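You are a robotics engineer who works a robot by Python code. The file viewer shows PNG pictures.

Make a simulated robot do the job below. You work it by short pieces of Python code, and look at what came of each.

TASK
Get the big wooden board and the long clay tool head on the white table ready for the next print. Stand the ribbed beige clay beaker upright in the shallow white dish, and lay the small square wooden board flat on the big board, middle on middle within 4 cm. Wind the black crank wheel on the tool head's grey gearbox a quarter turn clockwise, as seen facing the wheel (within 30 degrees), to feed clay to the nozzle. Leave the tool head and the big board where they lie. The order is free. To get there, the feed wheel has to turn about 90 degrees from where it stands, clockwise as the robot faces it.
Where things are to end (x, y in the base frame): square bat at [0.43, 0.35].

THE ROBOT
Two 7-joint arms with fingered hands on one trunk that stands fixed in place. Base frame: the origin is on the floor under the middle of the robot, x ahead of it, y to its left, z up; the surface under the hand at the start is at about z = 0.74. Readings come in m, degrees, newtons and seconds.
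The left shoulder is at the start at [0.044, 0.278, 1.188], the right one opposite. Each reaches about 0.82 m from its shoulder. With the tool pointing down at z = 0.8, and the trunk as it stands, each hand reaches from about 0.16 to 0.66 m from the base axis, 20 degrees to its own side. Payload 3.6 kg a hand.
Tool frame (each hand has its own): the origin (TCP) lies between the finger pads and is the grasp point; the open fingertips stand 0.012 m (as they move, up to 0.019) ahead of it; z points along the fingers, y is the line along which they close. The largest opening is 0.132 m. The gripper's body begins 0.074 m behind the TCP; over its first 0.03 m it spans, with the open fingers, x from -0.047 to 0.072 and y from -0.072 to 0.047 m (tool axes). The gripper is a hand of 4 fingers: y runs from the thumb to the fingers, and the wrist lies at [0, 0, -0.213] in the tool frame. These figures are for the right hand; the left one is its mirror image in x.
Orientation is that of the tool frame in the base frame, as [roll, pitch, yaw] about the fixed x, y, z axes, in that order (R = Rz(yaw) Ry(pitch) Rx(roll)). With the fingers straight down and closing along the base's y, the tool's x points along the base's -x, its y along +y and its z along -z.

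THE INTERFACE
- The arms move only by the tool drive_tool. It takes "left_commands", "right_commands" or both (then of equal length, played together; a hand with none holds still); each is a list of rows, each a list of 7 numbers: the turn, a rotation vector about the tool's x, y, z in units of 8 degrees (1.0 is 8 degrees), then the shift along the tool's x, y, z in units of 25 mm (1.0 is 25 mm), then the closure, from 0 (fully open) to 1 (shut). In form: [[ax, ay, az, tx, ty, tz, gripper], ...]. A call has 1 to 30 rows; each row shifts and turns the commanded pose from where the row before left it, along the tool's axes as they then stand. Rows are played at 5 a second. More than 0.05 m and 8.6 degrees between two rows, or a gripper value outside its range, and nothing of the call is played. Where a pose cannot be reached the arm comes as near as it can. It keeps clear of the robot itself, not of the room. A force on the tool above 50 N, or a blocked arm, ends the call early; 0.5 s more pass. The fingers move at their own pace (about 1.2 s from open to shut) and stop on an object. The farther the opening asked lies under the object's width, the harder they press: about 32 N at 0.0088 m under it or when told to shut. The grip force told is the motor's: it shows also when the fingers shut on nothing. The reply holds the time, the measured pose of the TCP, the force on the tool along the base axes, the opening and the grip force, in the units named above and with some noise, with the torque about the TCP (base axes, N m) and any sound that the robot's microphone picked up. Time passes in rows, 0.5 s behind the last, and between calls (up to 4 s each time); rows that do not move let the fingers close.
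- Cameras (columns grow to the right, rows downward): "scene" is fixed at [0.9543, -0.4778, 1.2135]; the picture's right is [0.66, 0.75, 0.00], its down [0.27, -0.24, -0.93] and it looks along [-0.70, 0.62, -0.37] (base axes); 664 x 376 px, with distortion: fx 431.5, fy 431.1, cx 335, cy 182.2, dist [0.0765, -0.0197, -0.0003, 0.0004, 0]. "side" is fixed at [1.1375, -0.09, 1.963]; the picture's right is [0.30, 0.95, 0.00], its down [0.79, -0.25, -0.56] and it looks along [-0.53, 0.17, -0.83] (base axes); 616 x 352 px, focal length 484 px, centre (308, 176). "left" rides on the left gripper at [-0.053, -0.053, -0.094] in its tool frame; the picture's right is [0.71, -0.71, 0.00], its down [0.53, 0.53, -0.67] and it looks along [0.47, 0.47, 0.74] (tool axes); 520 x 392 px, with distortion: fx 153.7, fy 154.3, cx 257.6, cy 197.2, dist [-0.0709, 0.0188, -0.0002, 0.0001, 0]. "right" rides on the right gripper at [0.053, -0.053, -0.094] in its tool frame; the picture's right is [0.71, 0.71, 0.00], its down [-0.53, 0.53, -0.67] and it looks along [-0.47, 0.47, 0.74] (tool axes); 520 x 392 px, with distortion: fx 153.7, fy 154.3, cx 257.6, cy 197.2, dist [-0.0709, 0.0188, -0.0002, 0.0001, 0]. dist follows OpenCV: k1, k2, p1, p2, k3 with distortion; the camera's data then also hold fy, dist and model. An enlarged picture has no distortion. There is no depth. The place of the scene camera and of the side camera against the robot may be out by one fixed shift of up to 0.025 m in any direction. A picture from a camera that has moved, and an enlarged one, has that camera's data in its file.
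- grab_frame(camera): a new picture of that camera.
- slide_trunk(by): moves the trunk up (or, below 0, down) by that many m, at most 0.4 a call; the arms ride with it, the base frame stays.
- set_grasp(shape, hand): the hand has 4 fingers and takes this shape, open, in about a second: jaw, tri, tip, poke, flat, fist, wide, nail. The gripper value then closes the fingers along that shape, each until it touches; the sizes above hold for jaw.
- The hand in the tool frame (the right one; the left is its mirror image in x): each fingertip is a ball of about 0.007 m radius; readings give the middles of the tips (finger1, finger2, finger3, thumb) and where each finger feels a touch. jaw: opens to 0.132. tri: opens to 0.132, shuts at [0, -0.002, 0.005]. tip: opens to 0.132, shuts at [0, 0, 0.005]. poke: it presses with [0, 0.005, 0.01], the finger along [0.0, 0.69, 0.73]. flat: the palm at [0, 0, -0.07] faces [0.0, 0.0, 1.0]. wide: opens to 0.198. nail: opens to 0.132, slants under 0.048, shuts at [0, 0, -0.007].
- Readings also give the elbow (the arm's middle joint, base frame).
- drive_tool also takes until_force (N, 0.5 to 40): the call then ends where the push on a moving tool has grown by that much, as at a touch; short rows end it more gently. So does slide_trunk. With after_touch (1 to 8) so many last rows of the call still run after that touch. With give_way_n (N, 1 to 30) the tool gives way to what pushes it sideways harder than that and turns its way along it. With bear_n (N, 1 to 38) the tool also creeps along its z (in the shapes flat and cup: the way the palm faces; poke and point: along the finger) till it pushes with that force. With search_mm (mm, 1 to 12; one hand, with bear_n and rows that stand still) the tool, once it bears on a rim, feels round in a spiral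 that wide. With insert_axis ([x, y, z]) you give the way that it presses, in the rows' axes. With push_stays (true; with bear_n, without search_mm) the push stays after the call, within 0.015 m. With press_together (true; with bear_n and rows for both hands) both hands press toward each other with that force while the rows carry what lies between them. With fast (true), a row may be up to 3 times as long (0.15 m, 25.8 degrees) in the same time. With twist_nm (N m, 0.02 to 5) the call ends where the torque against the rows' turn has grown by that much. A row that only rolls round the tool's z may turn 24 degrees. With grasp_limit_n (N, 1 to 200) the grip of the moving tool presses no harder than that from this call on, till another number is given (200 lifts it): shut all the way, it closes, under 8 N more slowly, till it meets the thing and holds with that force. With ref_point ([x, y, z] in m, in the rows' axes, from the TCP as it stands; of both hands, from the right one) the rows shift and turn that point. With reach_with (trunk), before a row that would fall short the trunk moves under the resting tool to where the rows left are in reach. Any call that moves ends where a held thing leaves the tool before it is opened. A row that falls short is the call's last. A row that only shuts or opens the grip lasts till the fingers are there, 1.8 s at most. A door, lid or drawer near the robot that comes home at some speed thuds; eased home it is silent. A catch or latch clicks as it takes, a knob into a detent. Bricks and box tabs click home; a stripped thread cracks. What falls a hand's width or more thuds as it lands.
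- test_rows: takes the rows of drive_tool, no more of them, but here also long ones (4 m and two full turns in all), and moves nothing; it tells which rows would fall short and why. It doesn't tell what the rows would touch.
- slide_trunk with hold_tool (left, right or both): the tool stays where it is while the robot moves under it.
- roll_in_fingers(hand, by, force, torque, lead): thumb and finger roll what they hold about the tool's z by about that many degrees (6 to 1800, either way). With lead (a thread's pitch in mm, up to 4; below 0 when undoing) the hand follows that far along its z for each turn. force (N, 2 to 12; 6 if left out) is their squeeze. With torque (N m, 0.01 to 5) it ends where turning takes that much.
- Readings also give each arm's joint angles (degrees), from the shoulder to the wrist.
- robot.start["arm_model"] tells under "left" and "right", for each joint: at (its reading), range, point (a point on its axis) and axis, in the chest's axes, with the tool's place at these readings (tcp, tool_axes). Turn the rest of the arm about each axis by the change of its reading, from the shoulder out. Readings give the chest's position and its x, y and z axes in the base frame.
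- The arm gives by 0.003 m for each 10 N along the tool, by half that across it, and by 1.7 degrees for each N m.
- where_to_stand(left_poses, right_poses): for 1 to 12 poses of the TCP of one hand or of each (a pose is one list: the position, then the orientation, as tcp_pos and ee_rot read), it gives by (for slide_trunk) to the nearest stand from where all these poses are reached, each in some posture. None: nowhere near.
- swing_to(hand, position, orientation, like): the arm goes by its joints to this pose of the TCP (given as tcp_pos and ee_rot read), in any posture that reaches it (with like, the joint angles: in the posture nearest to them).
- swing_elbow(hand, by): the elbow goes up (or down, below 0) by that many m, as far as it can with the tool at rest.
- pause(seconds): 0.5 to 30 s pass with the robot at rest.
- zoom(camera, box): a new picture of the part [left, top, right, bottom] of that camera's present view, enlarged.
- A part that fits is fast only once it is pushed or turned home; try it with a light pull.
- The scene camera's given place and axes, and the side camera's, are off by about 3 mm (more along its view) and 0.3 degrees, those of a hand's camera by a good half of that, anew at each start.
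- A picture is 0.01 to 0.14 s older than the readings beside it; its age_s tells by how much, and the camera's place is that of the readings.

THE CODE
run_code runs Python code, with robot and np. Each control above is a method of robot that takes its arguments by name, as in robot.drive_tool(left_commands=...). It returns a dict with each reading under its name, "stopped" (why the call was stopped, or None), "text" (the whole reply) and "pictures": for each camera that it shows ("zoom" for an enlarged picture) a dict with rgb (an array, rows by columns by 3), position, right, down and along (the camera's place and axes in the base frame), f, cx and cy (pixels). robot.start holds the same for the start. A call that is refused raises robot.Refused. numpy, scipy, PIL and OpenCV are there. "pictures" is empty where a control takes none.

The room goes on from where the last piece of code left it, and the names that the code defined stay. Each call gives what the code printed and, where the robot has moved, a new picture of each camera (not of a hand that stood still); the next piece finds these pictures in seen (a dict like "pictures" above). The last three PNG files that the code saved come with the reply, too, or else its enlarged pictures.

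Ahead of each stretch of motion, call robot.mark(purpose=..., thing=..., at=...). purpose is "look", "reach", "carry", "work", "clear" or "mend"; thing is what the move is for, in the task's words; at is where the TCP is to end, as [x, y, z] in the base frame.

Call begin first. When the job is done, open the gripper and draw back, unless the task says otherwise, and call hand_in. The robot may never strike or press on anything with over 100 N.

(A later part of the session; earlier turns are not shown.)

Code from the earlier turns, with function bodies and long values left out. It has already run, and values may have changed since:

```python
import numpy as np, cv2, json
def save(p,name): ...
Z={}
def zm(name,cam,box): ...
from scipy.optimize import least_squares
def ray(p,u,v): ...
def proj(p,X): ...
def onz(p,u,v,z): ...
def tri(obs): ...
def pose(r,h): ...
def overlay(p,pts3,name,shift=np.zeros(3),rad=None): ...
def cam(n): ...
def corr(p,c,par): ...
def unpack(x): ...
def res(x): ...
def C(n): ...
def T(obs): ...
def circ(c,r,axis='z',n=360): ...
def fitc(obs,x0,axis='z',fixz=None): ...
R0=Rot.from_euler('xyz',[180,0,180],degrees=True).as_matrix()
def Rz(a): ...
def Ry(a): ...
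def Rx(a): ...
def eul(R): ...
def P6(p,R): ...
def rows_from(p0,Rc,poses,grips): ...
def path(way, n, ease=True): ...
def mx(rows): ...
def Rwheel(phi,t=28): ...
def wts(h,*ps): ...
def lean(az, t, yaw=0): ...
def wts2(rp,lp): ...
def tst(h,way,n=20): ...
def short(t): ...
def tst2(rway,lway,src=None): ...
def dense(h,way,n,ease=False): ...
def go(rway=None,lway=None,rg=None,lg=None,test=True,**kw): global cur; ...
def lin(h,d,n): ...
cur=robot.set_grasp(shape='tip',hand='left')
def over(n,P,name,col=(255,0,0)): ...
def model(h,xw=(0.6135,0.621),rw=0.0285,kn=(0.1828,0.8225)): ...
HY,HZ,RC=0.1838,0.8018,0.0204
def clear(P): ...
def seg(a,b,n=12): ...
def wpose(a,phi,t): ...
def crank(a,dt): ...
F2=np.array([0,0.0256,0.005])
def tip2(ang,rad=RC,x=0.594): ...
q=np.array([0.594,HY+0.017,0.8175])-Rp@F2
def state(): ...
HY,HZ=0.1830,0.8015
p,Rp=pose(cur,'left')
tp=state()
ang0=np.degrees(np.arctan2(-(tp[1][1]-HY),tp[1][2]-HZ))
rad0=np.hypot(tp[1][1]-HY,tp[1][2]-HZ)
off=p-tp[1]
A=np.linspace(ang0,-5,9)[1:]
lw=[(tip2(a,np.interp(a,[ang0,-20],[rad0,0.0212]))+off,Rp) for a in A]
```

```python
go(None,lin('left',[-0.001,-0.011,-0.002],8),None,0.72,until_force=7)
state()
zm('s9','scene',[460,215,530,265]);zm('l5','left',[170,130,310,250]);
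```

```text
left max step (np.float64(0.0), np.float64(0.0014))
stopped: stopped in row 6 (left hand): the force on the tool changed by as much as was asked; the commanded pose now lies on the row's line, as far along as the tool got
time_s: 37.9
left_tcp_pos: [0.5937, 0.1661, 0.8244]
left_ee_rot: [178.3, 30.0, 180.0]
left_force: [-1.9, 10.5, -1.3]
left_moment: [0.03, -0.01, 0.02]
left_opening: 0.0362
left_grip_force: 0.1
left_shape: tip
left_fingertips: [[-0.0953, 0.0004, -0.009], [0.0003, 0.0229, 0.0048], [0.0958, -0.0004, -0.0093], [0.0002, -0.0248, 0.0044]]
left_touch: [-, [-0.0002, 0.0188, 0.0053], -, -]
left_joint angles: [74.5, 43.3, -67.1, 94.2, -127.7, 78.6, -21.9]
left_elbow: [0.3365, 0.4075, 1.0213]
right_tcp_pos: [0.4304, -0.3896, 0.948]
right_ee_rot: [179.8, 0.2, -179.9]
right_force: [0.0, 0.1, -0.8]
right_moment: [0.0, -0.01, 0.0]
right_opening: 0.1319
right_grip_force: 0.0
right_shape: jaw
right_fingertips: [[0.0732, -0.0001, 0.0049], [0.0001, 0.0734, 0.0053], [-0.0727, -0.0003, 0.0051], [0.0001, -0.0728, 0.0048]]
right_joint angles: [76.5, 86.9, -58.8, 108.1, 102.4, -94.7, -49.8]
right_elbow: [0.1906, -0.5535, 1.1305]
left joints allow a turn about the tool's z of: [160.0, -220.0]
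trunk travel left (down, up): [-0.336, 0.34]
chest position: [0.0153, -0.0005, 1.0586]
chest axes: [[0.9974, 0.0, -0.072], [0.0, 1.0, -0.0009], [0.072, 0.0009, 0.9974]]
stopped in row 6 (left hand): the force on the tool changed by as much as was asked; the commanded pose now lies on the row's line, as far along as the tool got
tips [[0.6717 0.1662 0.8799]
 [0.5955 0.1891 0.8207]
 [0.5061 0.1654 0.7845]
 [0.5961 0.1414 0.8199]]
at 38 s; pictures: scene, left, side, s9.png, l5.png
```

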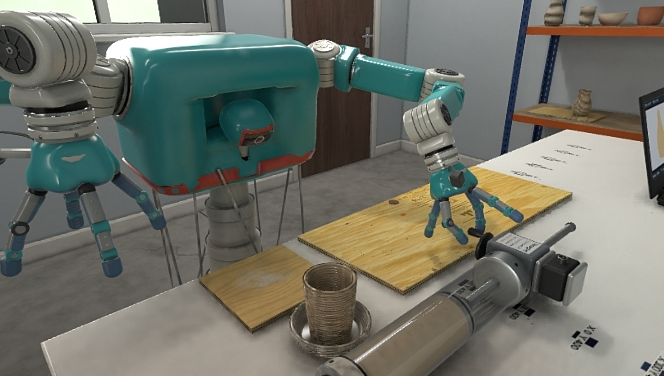

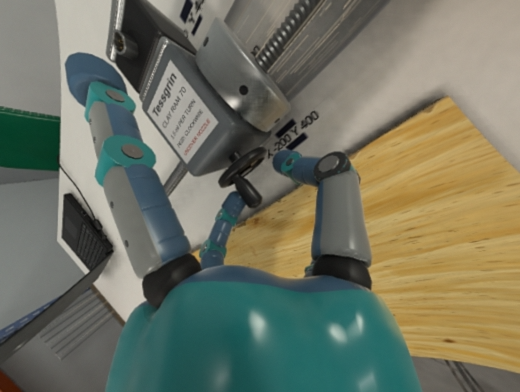

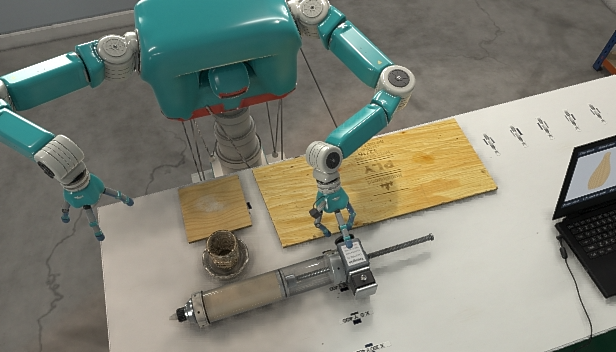

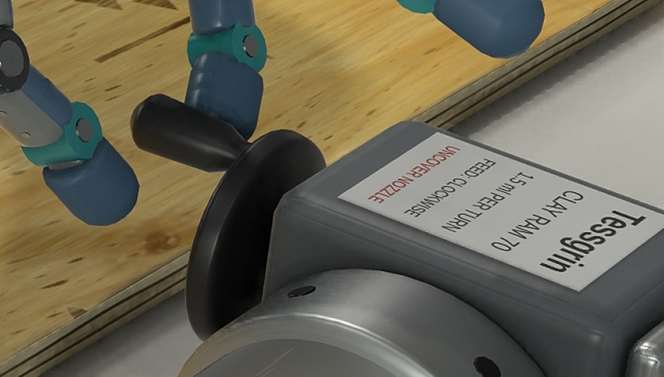

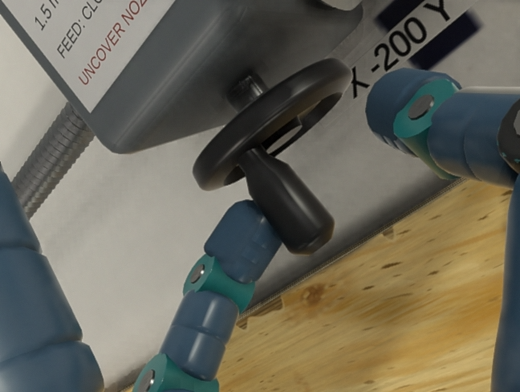

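```python
zm('d12','side',[155,275,255,340]);zm('d13','side',[320,220,390,275])
print('label before',onz(C('s3'),354,192,0.8343),'now',onz(C('s9'),339,196,0.8343))
print('cap holes before',onz(C('d3'),282,195,0.830))
print('cap edge',onz(C('d3'),310,170,0.828),onz(C('d3'),255,190,0.828))
for t in (5,8,10,12,15,20):
    Rh=Ry(-t)@Rz(45)@R0
    ax=np.array([0.674,-0.185,0.786])
    q=ax-Rh[:,2]*0.035
    rw=dense('right',[(ax+[-0.04,-0.04,0.13],Rh),(q+[0,0,0.03],Rh),(q,Rh),(q+[0,0,-0.015],Rh)],20)
    print(t,q,short(tst2(rw,None)))
```

```text
label before [0.6452 0.1608 0.8343] now [0.6438 0.1566 0.8343]
cap holes before [ 0.6989 -0.2137  0.83  ]
cap edge [ 0.6909 -0.2003  0.828 ] [ 0.6924 -0.2247  0.828 ]
5 [ 0.6709 -0.185   0.8209] ok
8 [ 0.6691 -0.185   0.8207] ok
10 [ 0.6679 -0.185   0.8205] ok
12 [ 0.6667 -0.185   0.8202] ok
15 [ 0.6649 -0.185   0.8198] ok
20 [ 0.662  -0.185   0.8189] ok
at 38 s; pictures: scene, side, d12.png, d13.png
```

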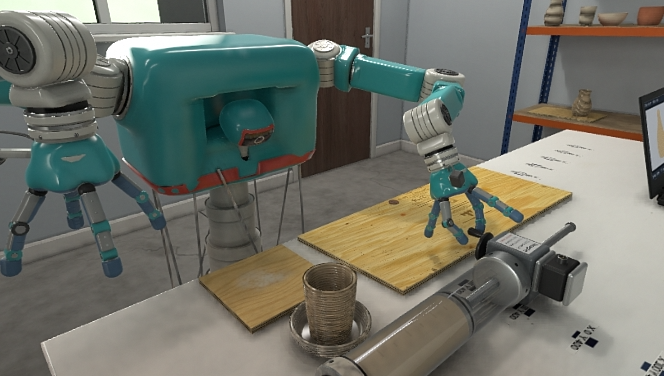

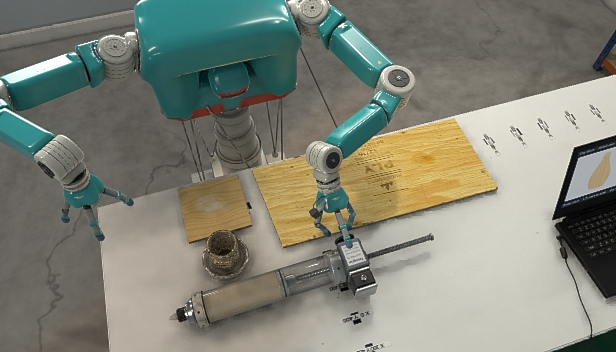

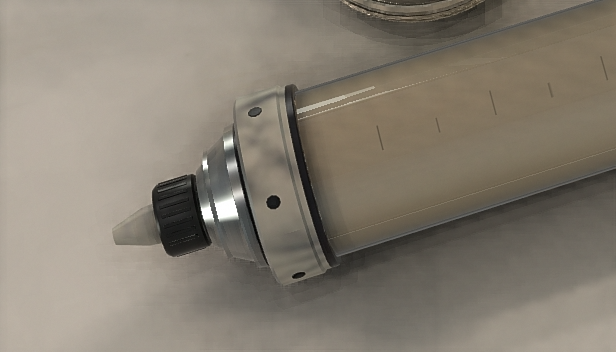

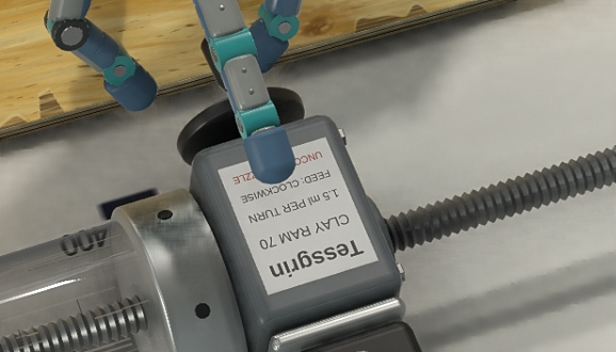

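```python
def dist_axis(o,d,xc,zc=0.786):
    n=np.cross(d,[0,1,0]);n/=np.linalg.norm(n);return (np.array([xc,0,zc])-o)@n
e=[ray(C('d12'),*uv) for uv in [(310,86),(590,3),(345,255),(616,172)]]
f=lambda x:[abs(dist_axis(o,d,x[0]))-x[1] for o,d in e]
s_=least_squares(f,[0.674,0.04],x_scale=0.01);print(s_.x,s_.fun)
xc,rt=s_.x
Rh=Ry(-8)@Rz(45)@R0
ax=np.array([xc,-0.16,0.786]);hgt=np.sqrt((rt+0.007)**2-0.025**2)+0.005
qc=ax-Rh[:,2]*hgt;q=ax-Rh[:,2]*(hgt+0.012);print(qc,q)
rw=dense('right',[([0.58,-0.25,0.935],Ry(-5)@Rz(30)@R0),(ax-Rh[:,2]*(hgt+0.05),Rh),(q,Rh)],16,ease=True)
for a,_ in rw: print(a)
robot.mark(purpose='reach',thing='clay tool head (to hold it still)',at=[float(v) for v in qc])
go(rw,None,np.minimum(np.arange(1,17)*0.06,0.576))
zm('d12','side',[165,235,285,335])
```

```text
[0.6766 0.0382] [-0.0001  0.0001 -0.      0.    ]
[ 0.6707 -0.16    0.8282] [ 0.669  -0.16    0.8401]
[ 0.4345 -0.3861  0.948 ]
[ 0.446  -0.3761  0.9479]
[ 0.4633 -0.3608  0.9474]
[ 0.4835 -0.3426  0.9463]
[ 0.5043 -0.3235  0.9448]
[ 0.5249 -0.304   0.9428]
[ 0.5454 -0.2843  0.9403]
[ 0.5658 -0.2642  0.9373]
[ 0.5861 -0.2437  0.9338]
[ 0.6051 -0.2223  0.9278]
[ 0.6233 -0.2008  0.9192]
[ 0.6412 -0.18    0.9073]
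[ 0.658  -0.163   0.8894]
[ 0.6666 -0.16    0.8645]
[ 0.6686 -0.16    0.8465]
[ 0.669  -0.16    0.8401]
right max step (np.float64(4.2), np.float64(0.0299))
stopped: None
time_s: 41.6
left_tcp_pos: [0.5934, 0.1632, 0.8299]
left_ee_rot: [178.7, 30.3, 179.9]
left_force: [0.5, 4.6, 4.3]
left_moment: [0.12, -0.03, 0.01]
left_opening: 0.0371
left_grip_force: 0.1
left_shape: tip
left_fingertips: [[-0.0953, 0.0004, -0.009], [-0.0002, 0.0245, 0.0052], [0.0958, -0.0004, -0.0093], [0.0002, -0.0248, 0.0044]]
left_touch: [-, [0.0021, 0.0199, 0.0067], -, -]
left_joint angles: [74.7, 43.6, -66.5, 94.7, -127.4, 78.5, -22.1]
left_elbow: [0.3367, 0.4068, 1.0171]
right_tcp_pos: [0.6683, -0.1582, 0.8396]
right_ee_rot: [-174.3, 5.6, -134.9]
right_force: [0.2, 0.5, -0.3]
right_moment: [-0.01, 0.0, -0.02]
right_opening: 0.0566
right_grip_force: 0.0
right_shape: jaw
right_fingertips: [[0.0346, -0.0003, 0.0044], [0.0004, 0.0339, 0.0053], [-0.0341, 0.0004, 0.005], [0.0002, -0.0356, 0.0055]]
right_joint angles: [90.3, 20.8, -70.7, 30.9, 83.0, -81.6, -106.9]
right_elbow: [0.3674, -0.2679, 1.0568]
right joints allow a turn about the tool's z of: [280.0, -60.0]
trunk travel left (down, up): [-0.336, 0.34]
chest position: [0.0167, 0.0002, 1.0578]
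chest axes: [[0.9974, 0.0001, -0.0725], [-0.0001, 1.0, -0.0004], [0.0725, 0.0004, 0.9974]]
at 42 s; pictures: scene, right, left, side, d12.png
```

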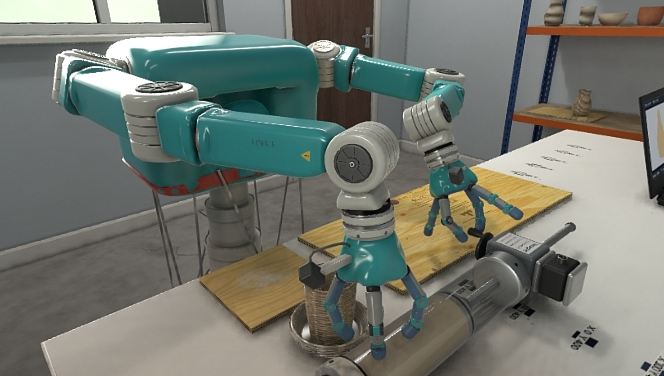

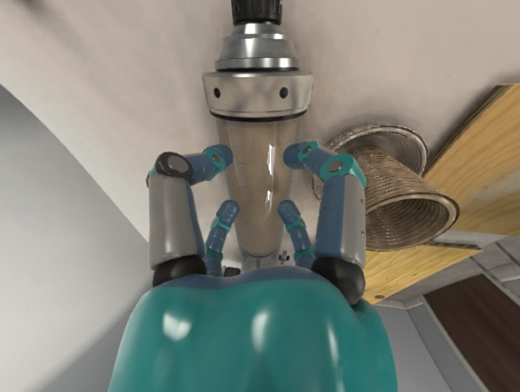

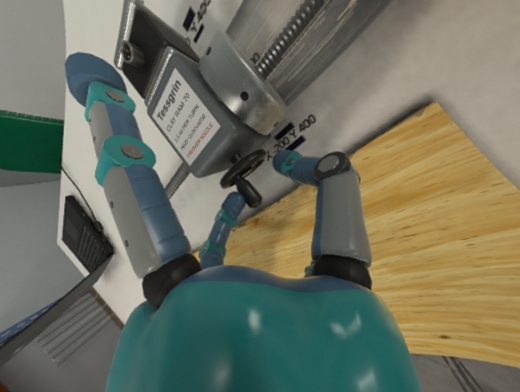

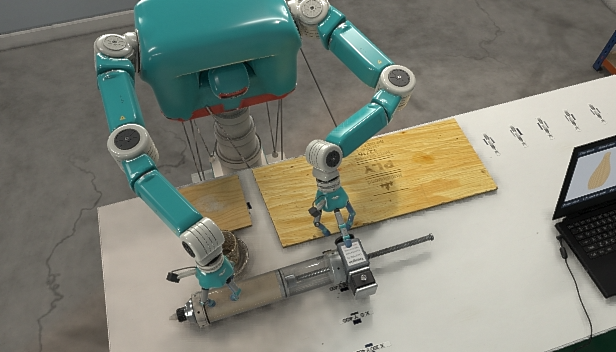

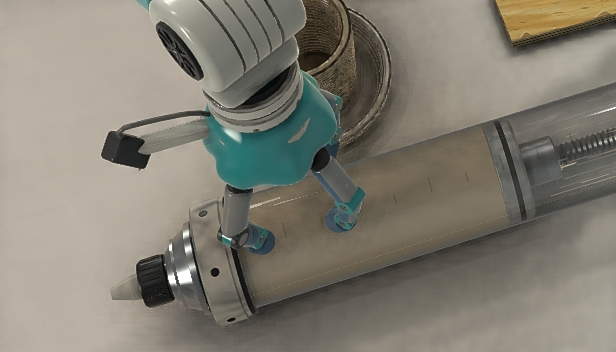

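```python
robot.mark(purpose='work',thing='clay tool head (hold it still)',at=[float(v) for v in qc])
cur=robot.drive_tool(right_commands=[[0,0,0,0,0,0,0.576]]*10,bear_n=24,push_stays=True);print(cur['stopped']);print(cur['text']);state()
zm('s9','scene',[460,215,530,265]);zm('l5','left',[170,130,310,250]);
```

```text
None
time_s: 43.8
left_tcp_pos: [0.5914, 0.1615, 0.8303]
left_ee_rot: [178.9, 30.4, 179.9]
left_force: [0.5, 2.3, 3.3]
left_mean force: [0.86, 3.7, 3.66]
left_moment: [0.08, -0.02, -0.05]
left_opening: 0.037
left_grip_force: 0.1
left_shape: tip
left_fingertips: [[-0.0953, 0.0004, -0.009], [-0.0002, 0.0245, 0.0052], [0.0958, -0.0004, -0.0093], [0.0002, -0.0248, 0.0044]]
left_touch: [-, [0.0016, 0.0202, 0.0069], -, -]
left_joint angles: [74.6, 43.4, -66.6, 94.6, -127.4, 78.3, -22.1]
left_elbow: [0.3368, 0.4071, 1.0208]
right_tcp_pos: [0.6738, -0.1585, 0.8254]
right_ee_rot: [-174.1, 6.6, -134.7]
right_force: [-0.8, -1.5, 25.5]
right_mean force: [-0.97, -1.46, 14.03]
right_still pressing with: 24
right_moment: [0.2, -0.04, 0.06]
right_opening: 0.0578
right_grip_force: 4.5
right_shape: jaw
right_fingertips: [[0.0346, -0.0003, 0.0044], [0.0002, 0.0326, 0.0041], [-0.036, -0.0003, 0.0049], [0.0002, -0.0356, 0.0055]]
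right_touch: [[0.0328, -0.0047, 0.0117], [-0.0043, 0.0328, 0.0104], [-0.0353, 0.0033, 0.013], [0.0037, -0.0378, 0.0117]]
right_joint angles: [89.6, 17.4, -69.9, 23.9, 82.5, -78.9, -111.0]
right_elbow: [0.3664, -0.2482, 1.0524]
right joints allow a turn about the tool's z of: [280.0, -60.0]
trunk travel left (down, up): [-0.336, 0.34]
chest position: [0.0139, 0.0005, 1.0575]
chest axes: [[0.9975, 0.0, -0.0702], [-0.0001, 1.0, -0.0004], [0.0702, 0.0004, 0.9975]]
tips [[0.669  0.1616 0.8863]
 [0.594  0.1861 0.8263]
 [0.5041 0.1611 0.7898]
 [0.5937 0.1368 0.826 ]]
at 45 s; pictures: scene, right, side, s9.png, l5.png
```

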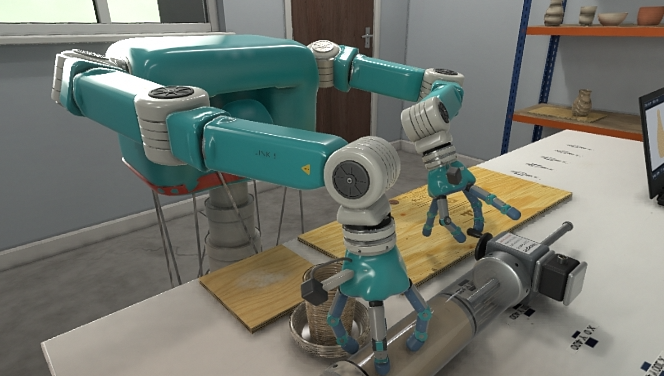

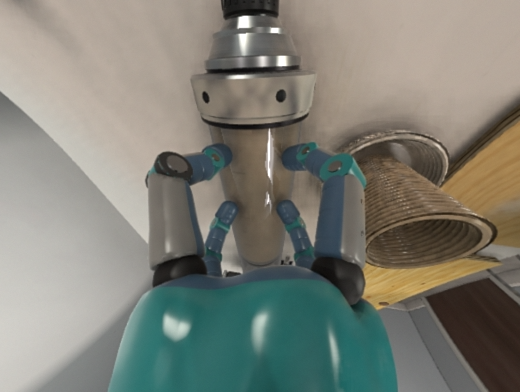

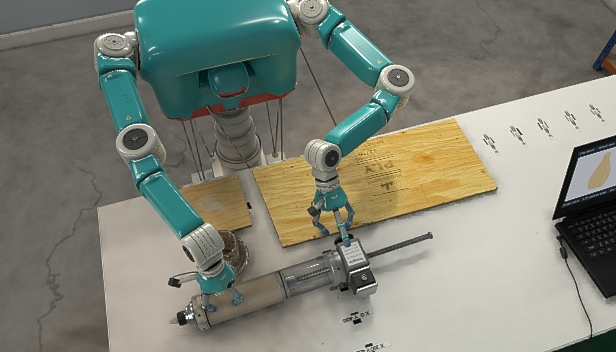

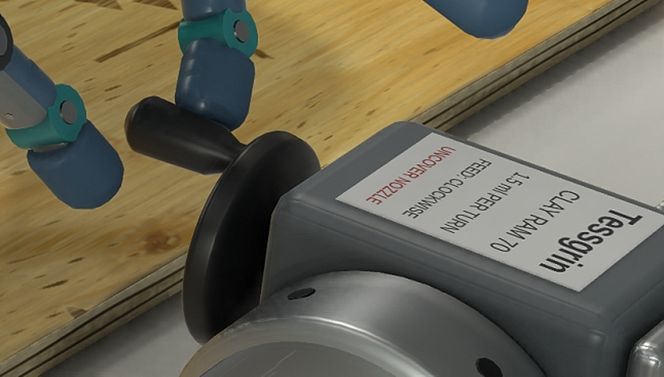

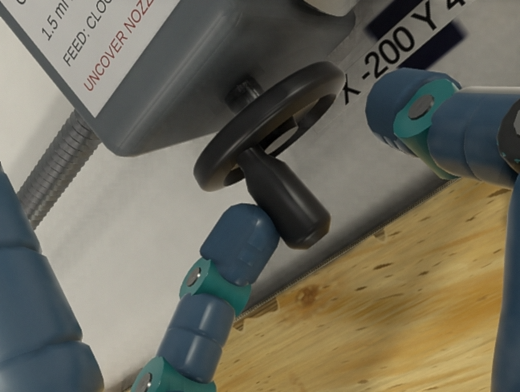

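```python
lab0=onz(C('s3'),354,192,0.8343)
def onx(p,u,v,x):
    o,d=ray(p,u,v);return o+d*(x-o[0])/d[0]
k00=onx(C('s3'),155,112,0.5835)
def wheelstate(lab,kn):
    L=onz(C('s9'),*lab,0.8343);sh=L-lab0
    k=onx(C('s9'),*kn,0.5835+sh[0]);h=np.array([0,k00[1]+sh[1],k00[2]-RC])
    print('shift',sh,'knob',k,'hub',h[1:],'radius',np.hypot(k[1]-h[1],k[2]-h[2]),'angle',np.degrees(np.arctan2(-(k[1]-h[1]),k[2]-h[2])))
print(k00);wheelstate((336,198),(131,121))
print(T([('s9',131,121),('l5',313,238)]))
print('shaft',T([('l5',246,92),('l5',246,92),('s9',275,222)]))
```

```text
[0.5835 0.18   0.8237]
shift [-0.0013 -0.0055  0.    ] knob [0.5822 0.1715 0.8237] hub [0.1744 0.8033] radius 0.020627478283651787 angle 8.110873310537553
(array([0.582 , 0.1744, 0.8229]), array([0.0014, 0.0014]))
shaft (array([0.625 , 0.1681, 0.8158]), array([0.0006, 0.0006, 0.0012]))
at 45 s; pictures: none, as the robot has not moved
```

```python
HY,HZ=0.179,0.801
def tang(a): return np.array([0,-np.cos(np.radians(a)),-np.sin(np.radians(a))])
def knob_from_tip(tp):
    # knob angle such that the knob lies 0.0125 m ahead of the fingertip
    d=np.array([tp[1]-HY,tp[2]-HZ]);r=np.hypot(*d);a=np.degrees(np.arctan2(-d[0],d[1]))
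    c=np.clip((r*r+RC*RC-0.0125**2)/(2*r*RC),-1,1);return a+np.degrees(np.arccos(c)),r
print(knob_from_tip(state()[1]))
p,Rp=pose(cur,'left');q=p.copy();lw=[]
for a in np.linspace(8,24,9):
    q=q+tang(a)*0.0016;lw.append((q,Rp))
robot.mark(purpose='work',thing='black crank wheel',at=[0.592,0.137,0.817])
go(None,lw,None,0.72,until_force=18,test=False)
print(knob_from_tip(state()[1]))
zm('s9','scene',[460,215,530,265]);zm('l5','left',[170,130,310,250]);
```

```text
tips [[0.669  0.1616 0.8863]
 [0.594  0.1861 0.8263]
 [0.5041 0.1611 0.7898]
 [0.5937 0.1368 0.826 ]]
(np.float64(11.885992703044009), np.float64(0.02629667700691961))
left max step (np.float64(0.0), np.float64(0.0016))
stopped: None
time_s: 47.3
left_tcp_pos: [0.5915, 0.153, 0.8276]
left_ee_rot: [178.3, 30.6, -180.0]
left_force: [0.4, 10.3, 6.6]
left_moment: [0.22, -0.02, 0.04]
left_opening: 0.0401
left_grip_force: 0.1
left_shape: tip
left_fingertips: [[-0.0953, 0.0004, -0.009], [-0.0004, 0.0315, 0.0057], [0.0958, -0.0004, -0.0093], [0.0002, -0.0248, 0.0044]]
left_touch: [-, [0.0006, 0.0267, 0.0072], -, -]
left_joint angles: [75.0, 41.6, -67.3, 94.0, -128.6, 79.3, -20.7]
left_elbow: [0.3377, 0.3964, 1.0191]
right_tcp_pos: [0.6768, -0.1591, 0.8257]
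right_ee_rot: [-173.3, 6.7, -134.7]
right_force: [5.3, -3.2, 25.7]
right_still pressing with: 24
right_moment: [0.19, -0.19, 0.09]
right_opening: 0.0571
right_grip_force: 1.6
right_shape: jaw
right_fingertips: [[0.0295, -0.0003, 0.0042], [0.0002, 0.0309, 0.0033], [-0.036, -0.0003, 0.0049], [-0.0002, -0.0361, 0.0046]]
right_touch: [[0.0289, -0.0039, 0.012], [-0.0042, 0.03, 0.0114], [-0.0366, 0.0039, 0.0121], [0.0044, -0.0384, 0.0113]]
right_joint angles: [89.6, 17.4, -70.1, 24.0, 82.1, -78.4, -110.7]
right_elbow: [0.3664, -0.2482, 1.0524]
left joints allow a turn about the tool's z of: [170.0, -220.0]
trunk travel left (down, up): [-0.336, 0.34]
chest position: [0.0137, 0.0015, 1.0575]
chest axes: [[0.9975, 0.0, -0.0703], [0.0, 1.0, -0.001], [0.0703, 0.001, 0.9975]]
tips [[0.6689 0.1531 0.8839]
 [0.5943 0.1847 0.8237]
 [0.5043 0.1523 0.7868]
 [0.5939 0.1283 0.8231]]
(np.float64(18.26218879631088), np.float64(0.02339762093077923))
at 48 s; pictures: scene, left, side, s9.png, l5.png
```

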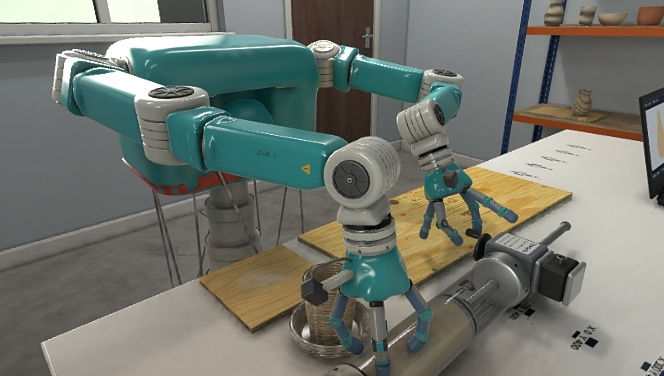

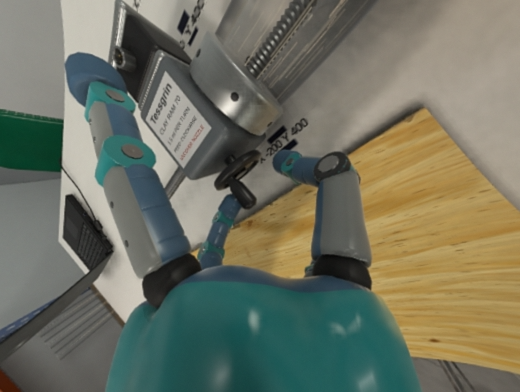

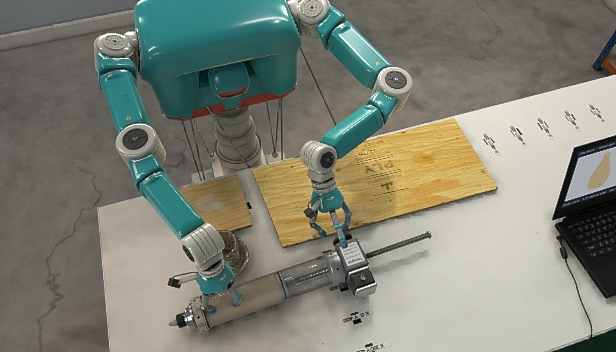

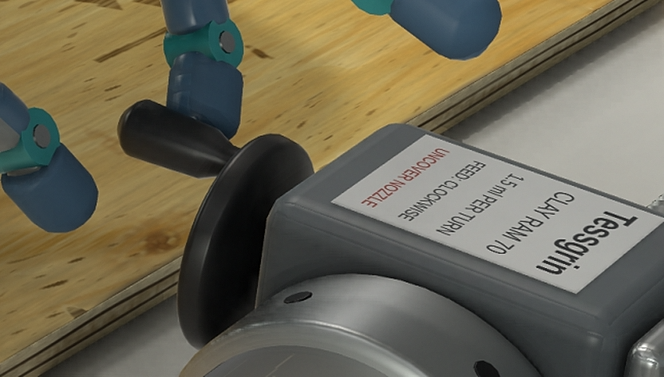

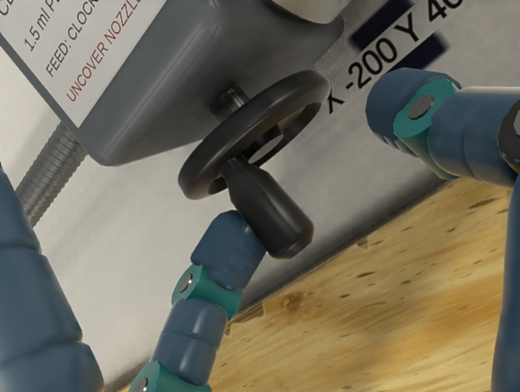

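```python
wheelstate((331,200),(124,124))
zm('d14','side',[155,215,455,340])
p,R=pose(cur,'right')
rw=[(p+np.array([-0.005,0.009,0])*s,R) for s in (0.15,0.35,0.6,0.85,1,1)]
robot.mark(purpose='work',thing='clay tool head (hold it still)',at=[float(v) for v in rw[-1][0]])
go(rw,None,0.576,test=False,bear_n=28,push_stays=True)
state()
zm('s9','scene',[460,215,530,265]);zm('d15','side',[155,215,455,340]);
```

```text
shift [-0.0016 -0.0072  0.    ] knob [0.5819 0.1689 0.8237] hub [0.1728 0.8033] radius 0.020771908828542324 angle 10.634291594736398
right max step (np.float64(0.0), np.float64(0.0026))
stopped: None
time_s: 50.8
left_tcp_pos: [0.5906, 0.1538, 0.8252]
left_ee_rot: [178.3, 30.4, -179.9]
left_force: [-0.1, 13.9, 3.9]
left_moment: [0.14, -0.02, 0.04]
left_opening: 0.0374
left_grip_force: 0.1
left_shape: tip
left_fingertips: [[-0.0953, 0.0004, -0.009], [-0.0001, 0.0252, 0.0045], [0.0958, -0.0004, -0.0093], [0.0002, -0.0248, 0.0044]]
left_touch: [-, [-0.0002, 0.0209, 0.0051], -, -]
left_joint angles: [74.8, 41.7, -67.3, 93.9, -128.5, 79.2, -20.7]
left_elbow: [0.3415, 0.3955, 1.0167]
right_tcp_pos: [0.6753, -0.1539, 0.8243]
right_ee_rot: [-172.7, 7.2, -135.4]
right_force: [9.6, -9.9, 29.3]
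right_still pressing with: 28
right_moment: [0.1, -0.46, -0.14]
right_opening: 0.0569
right_grip_force: 4.3
right_shape: jaw
right_fingertips: [[0.0274, 0.0005, 0.0044], [0.0003, 0.026, 0.002], [-0.0347, 0.0005, 0.0041], [0.0005, -0.0377, 0.0058]]
right_touch: [[0.0263, -0.0042, 0.0111], [-0.0036, 0.024, 0.0097], [-0.0343, 0.004, 0.0128], [0.0037, -0.0412, 0.0116]]
right_joint angles: [89.2, 18.4, -70.2, 27.6, 81.0, -78.0, -107.3]
right_elbow: [0.3688, -0.2532, 1.0539]
right joints allow a turn about the tool's z of: [280.0, -60.0]
trunk travel left (down, up): [-0.336, 0.34]
chest position: [0.0138, 0.0013, 1.0575]
chest axes: [[0.9975, 0.0, -0.0703], [0.0, 1.0, -0.0009], [0.0703, 0.0009, 0.9975]]
tips [[0.6682 0.1541 0.8812]
 [0.5925 0.1791 0.822 ]
 [0.5033 0.153  0.7847]
 [0.5931 0.1291 0.8207]]
at 51 s; pictures: scene, right, side, d14.png, s9.png, d15.png
```

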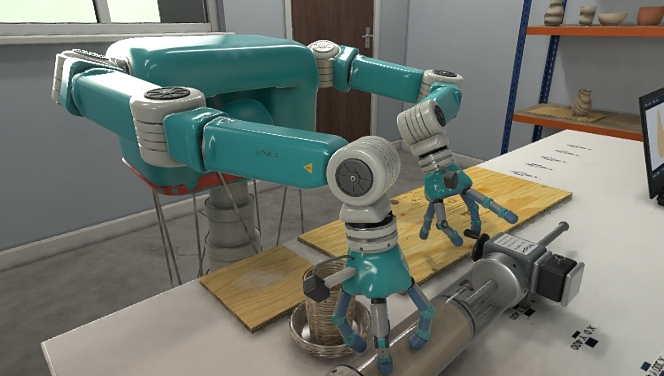

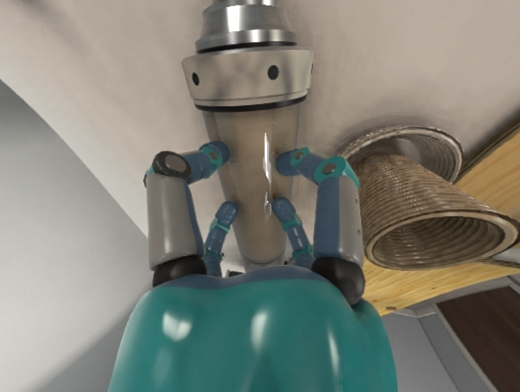

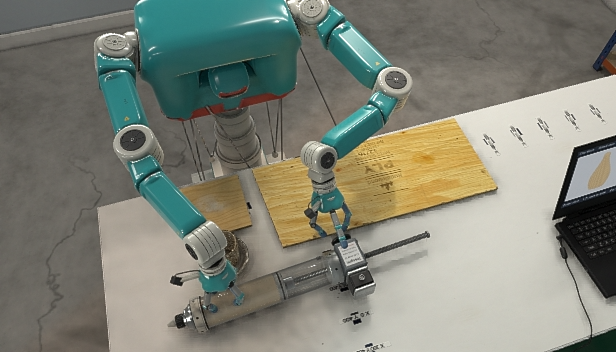

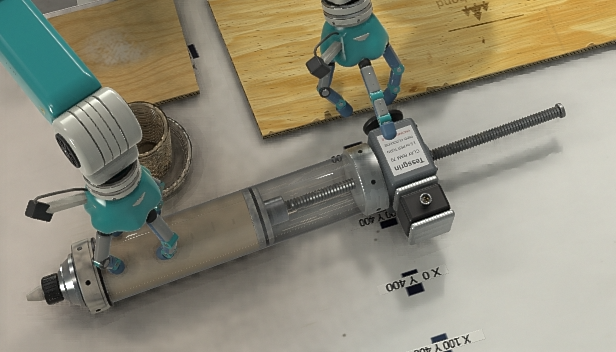

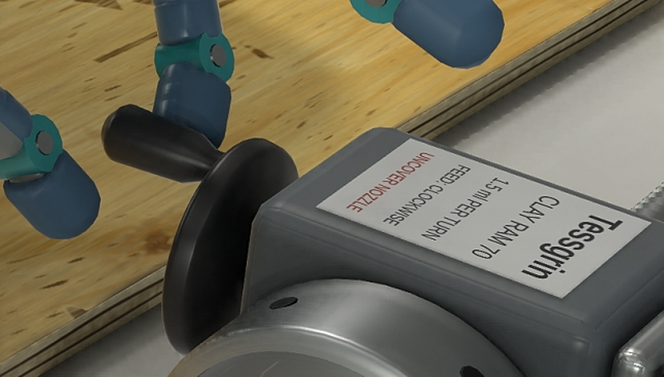

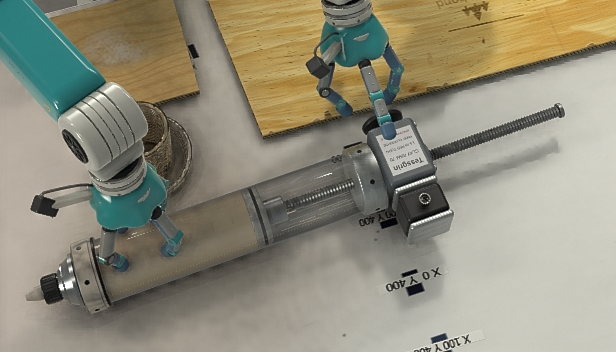

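```python
zm('s10','scene',[455,215,550,275]);zm('l8','left',[130,60,290,220]);zm('l9','left',[205,135,285,215]);zm('d16','side',[320,220,390,275])
save(Z['l8'],'l8.png');save(Z['l9'],'l9.png');save(Z['d16'],'d16.png')
```

```text
at 51 s; pictures: l8.png, l9.png, d16.png
```

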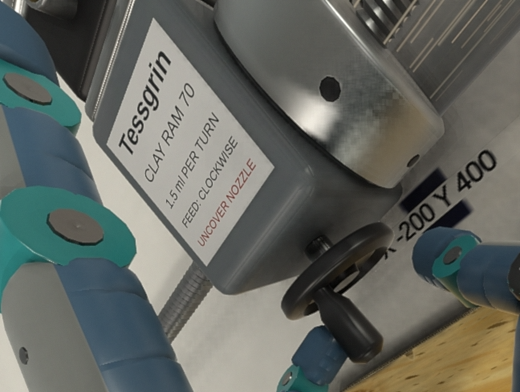

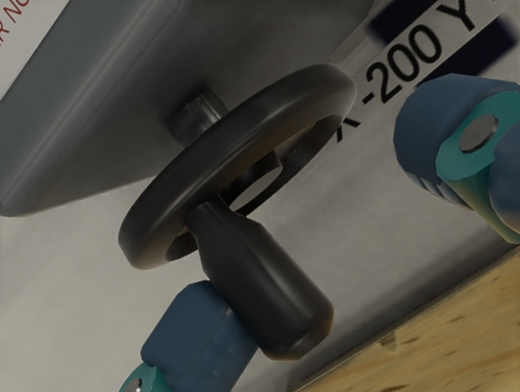

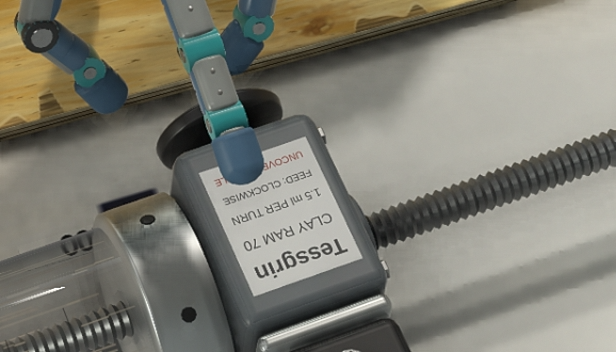

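```python
L0=np.array([onz(C('d2'),*uv,0.8343) for uv in [(230,170),(337,137),(389,262),(277,296)]])
rod0=onz(C('d1'),504,109,0.7861);noz0=onz(C('d3'),123,227,0.7861)
def headpose(P0,P1):
    a=np.array(P0)[:,:2];b=np.array(P1)[:,:2];ca,cb=a.mean(0),b.mean(0)
    H=(a-ca).T@(b-cb);th=np.arctan2(H[0,1]-H[1,0],H[0,0]+H[1,1]);R=Rz(np.degrees(th))
    t=np.r_[cb,0]-R@np.r_[ca,0];return R,t,np.degrees(th)
L1=np.array([onz(C('d16'),*uv,0.8343) for uv in [(199,173),(306,136),(363,259),(252,297)]])
rod1=onz(C('d15'),560,110,0.7861);noz1=onz(C('d15'),26,296,0.7861)
print(L1-L0,rod1-rod0,noz1-noz0)
HR,Ht,yaw=headpose([*L0,rod0,noz0],[*L1,rod1,noz1]);print('yaw',yaw)
def knob_angle(n,uv,HR,Ht):
    o,d=ray(C(n),*uv);o=HR.T@(o-Ht);d=HR.T@d
    k=o+d*(0.5835-o[0])/d[0];h=k00[1:]-[0,RC]
    return k,np.degrees(np.arctan2(-(k[1]-h[0]),k[2]-h[1])),np.hypot(*(k[1:]-h))
print(knob_angle('s9',(107,129),HR,Ht))
print('hub now',HR@np.array([0.594,0.1846,0.801])+Ht)
# hand camera: pose from label + shaft, knob in that frame
obj=np.array([[0.6458,0.1600,0.8343],[0.6458,0.2062,0.8343],[0.7010,0.2062,0.8343],[0.7010,0.1598,0.8343]])
print('label in l8',[ (HR.T@(onz(C('l8'),*uv,0.8343)-Ht)) for uv in [(274,167),(207,265),(106,145),(156,16)]])
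o,d=ray(C('l8'),368,350);o=HR.T@(o-Ht);d=HR.T@d;print('knob l8',o+d*(0.5835-o[0])/d[0],o+d*(0.822-o[2])/d[2])
```

```text
[[-0.0025 -0.0121  0.    ]
 [-0.0041 -0.0116  0.    ]
 [-0.0042 -0.0091  0.    ]
 [-0.0025 -0.0093  0.    ]] [-0.0138 -0.0103  0.    ] [ 0.0166 -0.0102 -0.    ]
yaw 2.466145921259806
(array([0.5835, 0.1787, 0.8233]), np.float64(3.7093953507504605), np.float64(0.0200693277908711))
hub now [0.5905 0.1707 0.801 ]
label in l8 [array([0.6477, 0.1605, 0.8343]), array([0.6476, 0.2062, 0.8343]), array([0.7042, 0.2073, 0.8343]), array([0.7034, 0.1595, 0.8343])]
knob l8 [0.5835 0.2465 0.7222] [0.5869 0.1832 0.822 ]
at 51 s; pictures: none, as the robot has not moved
```

```python
def brief():
    tp=state_q()
    print('t',cur['time_s'],'L tcp',cur['left_tcp_pos'],'F',cur['left_force'],cur.get('left_mean force'),'tip',tp[1],'f2',cur['left_fingertips'][1],'touch',cur.get('left_touch'))
    print('   R tcp',cur['right_tcp_pos'],'F',cur['right_force'],cur.get('right_still pressing with'),'stopped',cur['stopped'],[ (k,v) for k,v in cur.items() if 'sound' in k or 'hear' in k])
def state_q():
    p,R=pose(cur,'left');return np.array(cur['left_fingertips'])@R.T+p
def move(h,deltas,g,**kw):
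    global cur
    p,R=pose(cur,h);way=[(p+np.array(d),R) for d in deltas]
    cur=robot.drive_tool(**{h+'_commands':rows_from(p,R,way,[g]*len(way))},**kw);brief()
move('right',[np.array([0.001,0.008,0])*s for s in (0.2,0.5,0.8,1)],0.576,bear_n=33,push_stays=True)
robot.mark(purpose='work',thing='black crank wheel',at=[0.588,0.128,0.817])
move('left',[np.array([0,-0.005,-0.001])*s for s in (0.2,0.4,0.6,0.8,1,1,1,1,1,1)],0.72)
print(cur['text'])
zm('s9','scene',[460,215,530,265]);zm('d15','side',[155,215,455,340]);zm('l9','left',[205,135,285,215]);
```

```text
t 52.1 L tcp [0.5898, 0.154, 0.8254] F [-0.9, 12.6, 3.0] None tip [0.5918 0.1793 0.8222] f2 [-0.0001, 0.0252, 0.0045] touch [None, [0.0008, 0.0203, 0.0054], None, None]
   R tcp [0.6777, -0.1481, 0.8244] F [7.1, -11.7, 31.0] 33 stopped None []
t 54.3 L tcp [0.5912, 0.1517, 0.8238] F [-1.5, 14.6, 3.0] [-1.38, 15.06, 5.5] tip [0.593  0.1777 0.8203] f2 [0.0002, 0.0259, 0.0048] touch [None, [0.0005, 0.022, 0.0047], None, None]
   R tcp [0.6778, -0.1454, 0.8236] F [7.0, -8.6, 32.0] 33 stopped None []
time_s: 54.3
left_tcp_pos: [0.5912, 0.1517, 0.8238]
left_ee_rot: [178.1, 30.5, -179.9]
left_force: [-1.5, 14.6, 3.0]
left_mean force: [-1.38, 15.06, 5.5]
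left_moment: [0.13, 0.01, 0.1]
left_opening: 0.038
left_grip_force: 0.0
left_shape: tip
left_fingertips: [[-0.0953, 0.0004, -0.009], [0.0002, 0.0259, 0.0048], [0.0958, -0.0004, -0.0093], [0.0002, -0.0248, 0.0044]]
left_touch: [-, [0.0005, 0.022, 0.0047], -, -]
left_joint angles: [75.0, 41.0, -67.5, 93.4, -128.7, 79.3, -20.5]
left_elbow: [0.3441, 0.3973, 1.0167]
right_tcp_pos: [0.6778, -0.1454, 0.8236]
right_ee_rot: [-172.6, 7.2, -135.0]
right_force: [7.0, -8.6, 32.0]
right_mean force: [7.44, -8.98, 34.22]
right_still pressing with: 33
right_moment: [0.13, -0.48, 0.0]
right_opening: 0.0577
right_grip_force: 4.8
right_shape: jaw
right_fingertips: [[0.0266, 0.0001, 0.0028], [-0.0003, 0.0246, 0.0011], [-0.0366, -0.0004, 0.0035], [0.0, -0.0381, 0.0052]]
right_touch: [[0.0248, -0.0045, 0.011], [-0.0037, 0.0232, 0.0092], [-0.0357, 0.0037, 0.0103], [0.0034, -0.0411, 0.0112]]
right_joint angles: [90.3, 14.7, -69.9, 21.1, 81.3, -77.5, -110.4]
right_elbow: [0.368, -0.2338, 1.0505]
left joints allow a turn about the tool's z of: [170.0, -220.0]
trunk travel left (down, up): [-0.336, 0.34]
chest position: [0.0118, 0.0008, 1.0574]
chest axes: [[0.9976, -0.0001, -0.0695], [0.0, 1.0, -0.0011], [0.0695, 0.0011, 0.9976]]
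at 54 s; pictures: scene, right, left, side, s9.png, d15.png, l9.png
```

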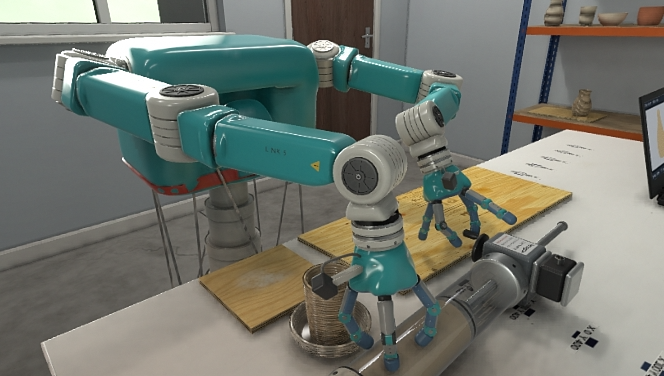

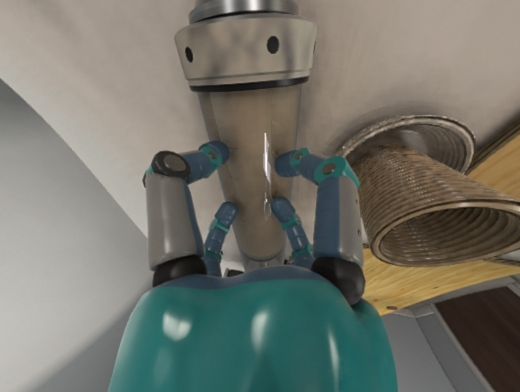

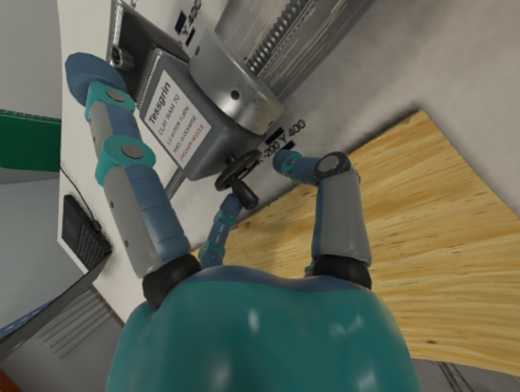

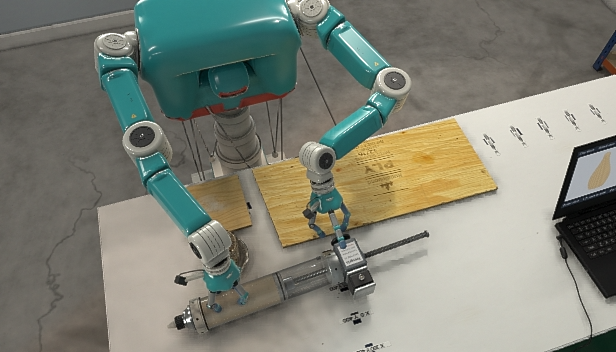

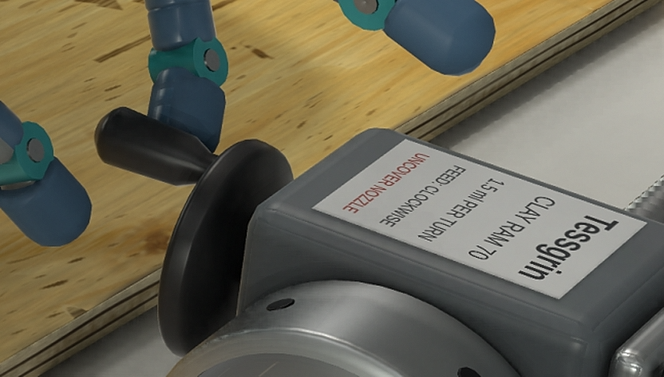

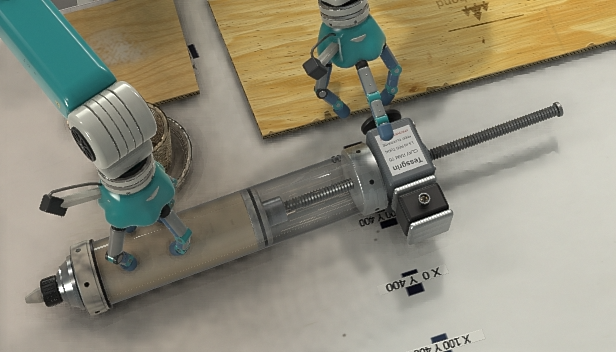

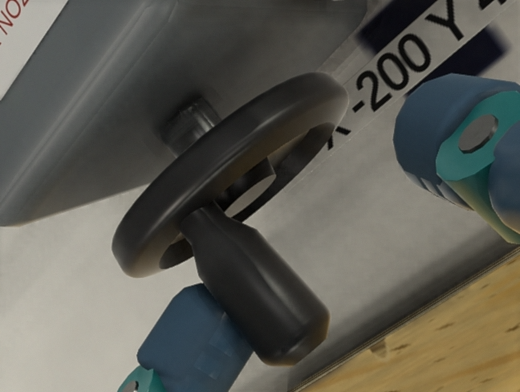

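```python
move('left',[np.array([0,-0.0115,-0.0035])*s for s in np.linspace(0,1,9)[1:]]+[np.array([0,-0.0115,-0.0035])]*3,0.72,until_force=11)
zm('s9','scene',[460,215,530,265]);zm('d15','side',[155,215,455,340]);zm('l9','left',[205,135,285,215]);
```

```text
t 56.8 L tcp [0.5904, 0.1381, 0.8223] F [-0.6, 10.6, 5.5] [0.15, 11.38, 6.04] tip [0.5923 0.1608 0.8186] f2 [0.0002, 0.0226, 0.0048] touch [None, [0.0012, 0.0206, 0.0068], None, None]
   R tcp [0.6789, -0.1441, 0.8246] F [8.1, -7.8, 32.3] 33 stopped None []
at 58 s; pictures: scene, left, side, s9.png, d15.png, l9.png
```

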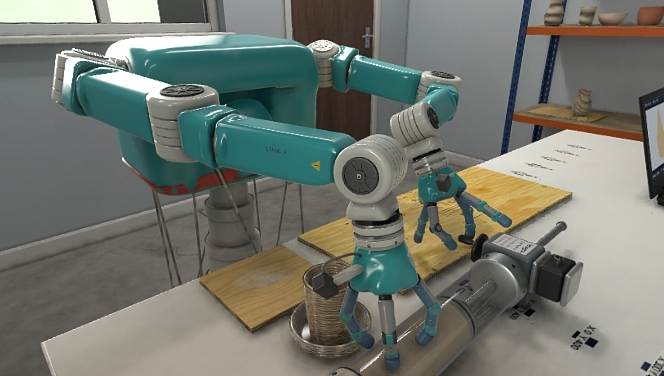

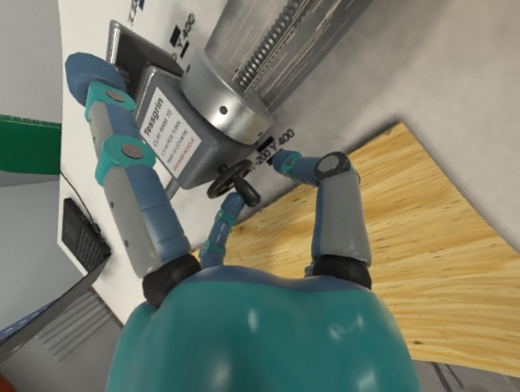

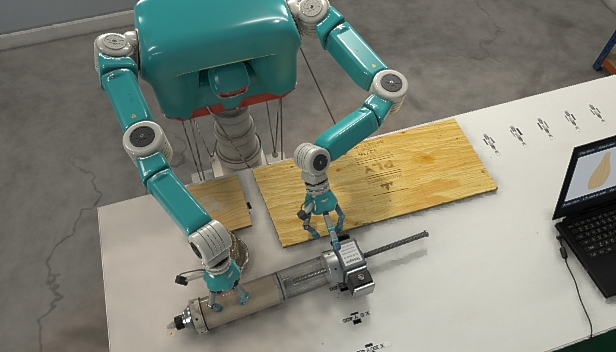

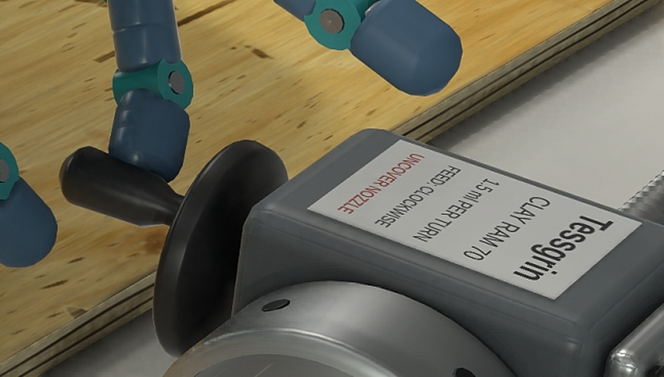

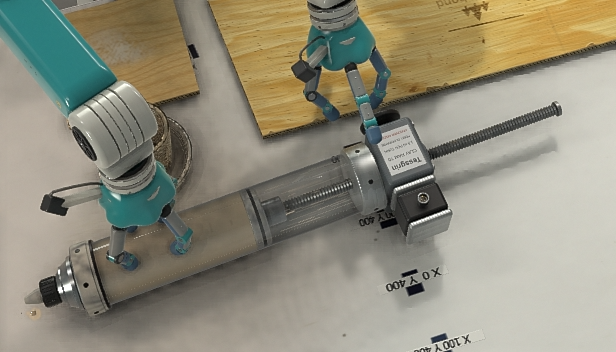

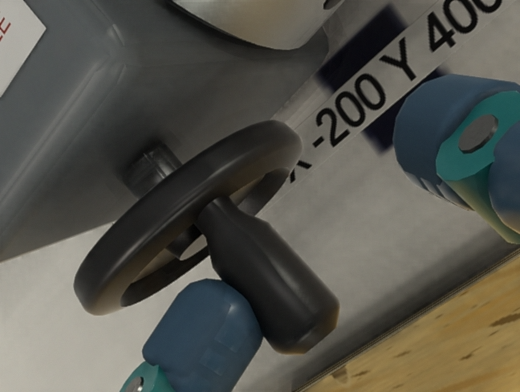

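```python
zm('d16','side',[320,220,390,275]);zm('d17','side',[155,295,205,335])
rod1=onz(C('d15'),558,108,0.7861);noz1=onz(C('d15'),25,299,0.7861)
L1a=onz(C('s9'),307,208,0.8343)
HR,Ht,yaw=headpose([lab0,rod0,noz0],[L1a,rod1,noz1]);print('yaw',yaw,L1a-lab0,rod1-rod0,noz1-noz0)
Ht=Ht+(L1a-(HR@lab0+Ht))*[1,1,0]
print(knob_angle('s9',(68,174),HR,Ht))
hubn=HR@np.array([0.594,0.1846,0.801])+Ht;print(hubn);HY=hubn[1]
print(knob_from_tip(state_q()[1]))
```

```text
yaw 3.0178346926520243 [-0.0032 -0.0145  0.    ] [-0.0172 -0.0115  0.    ] [ 0.0198 -0.0118 -0.    ]
(array([0.5835, 0.1672, 0.8164]), np.float64(44.18526796199897), np.float64(0.018252799177373817))
[0.5896 0.1674 0.801 ]
(np.float64(57.21746977423879), np.float64(0.01882078460036257))
at 62 s; pictures: d16.png, d17.png
```

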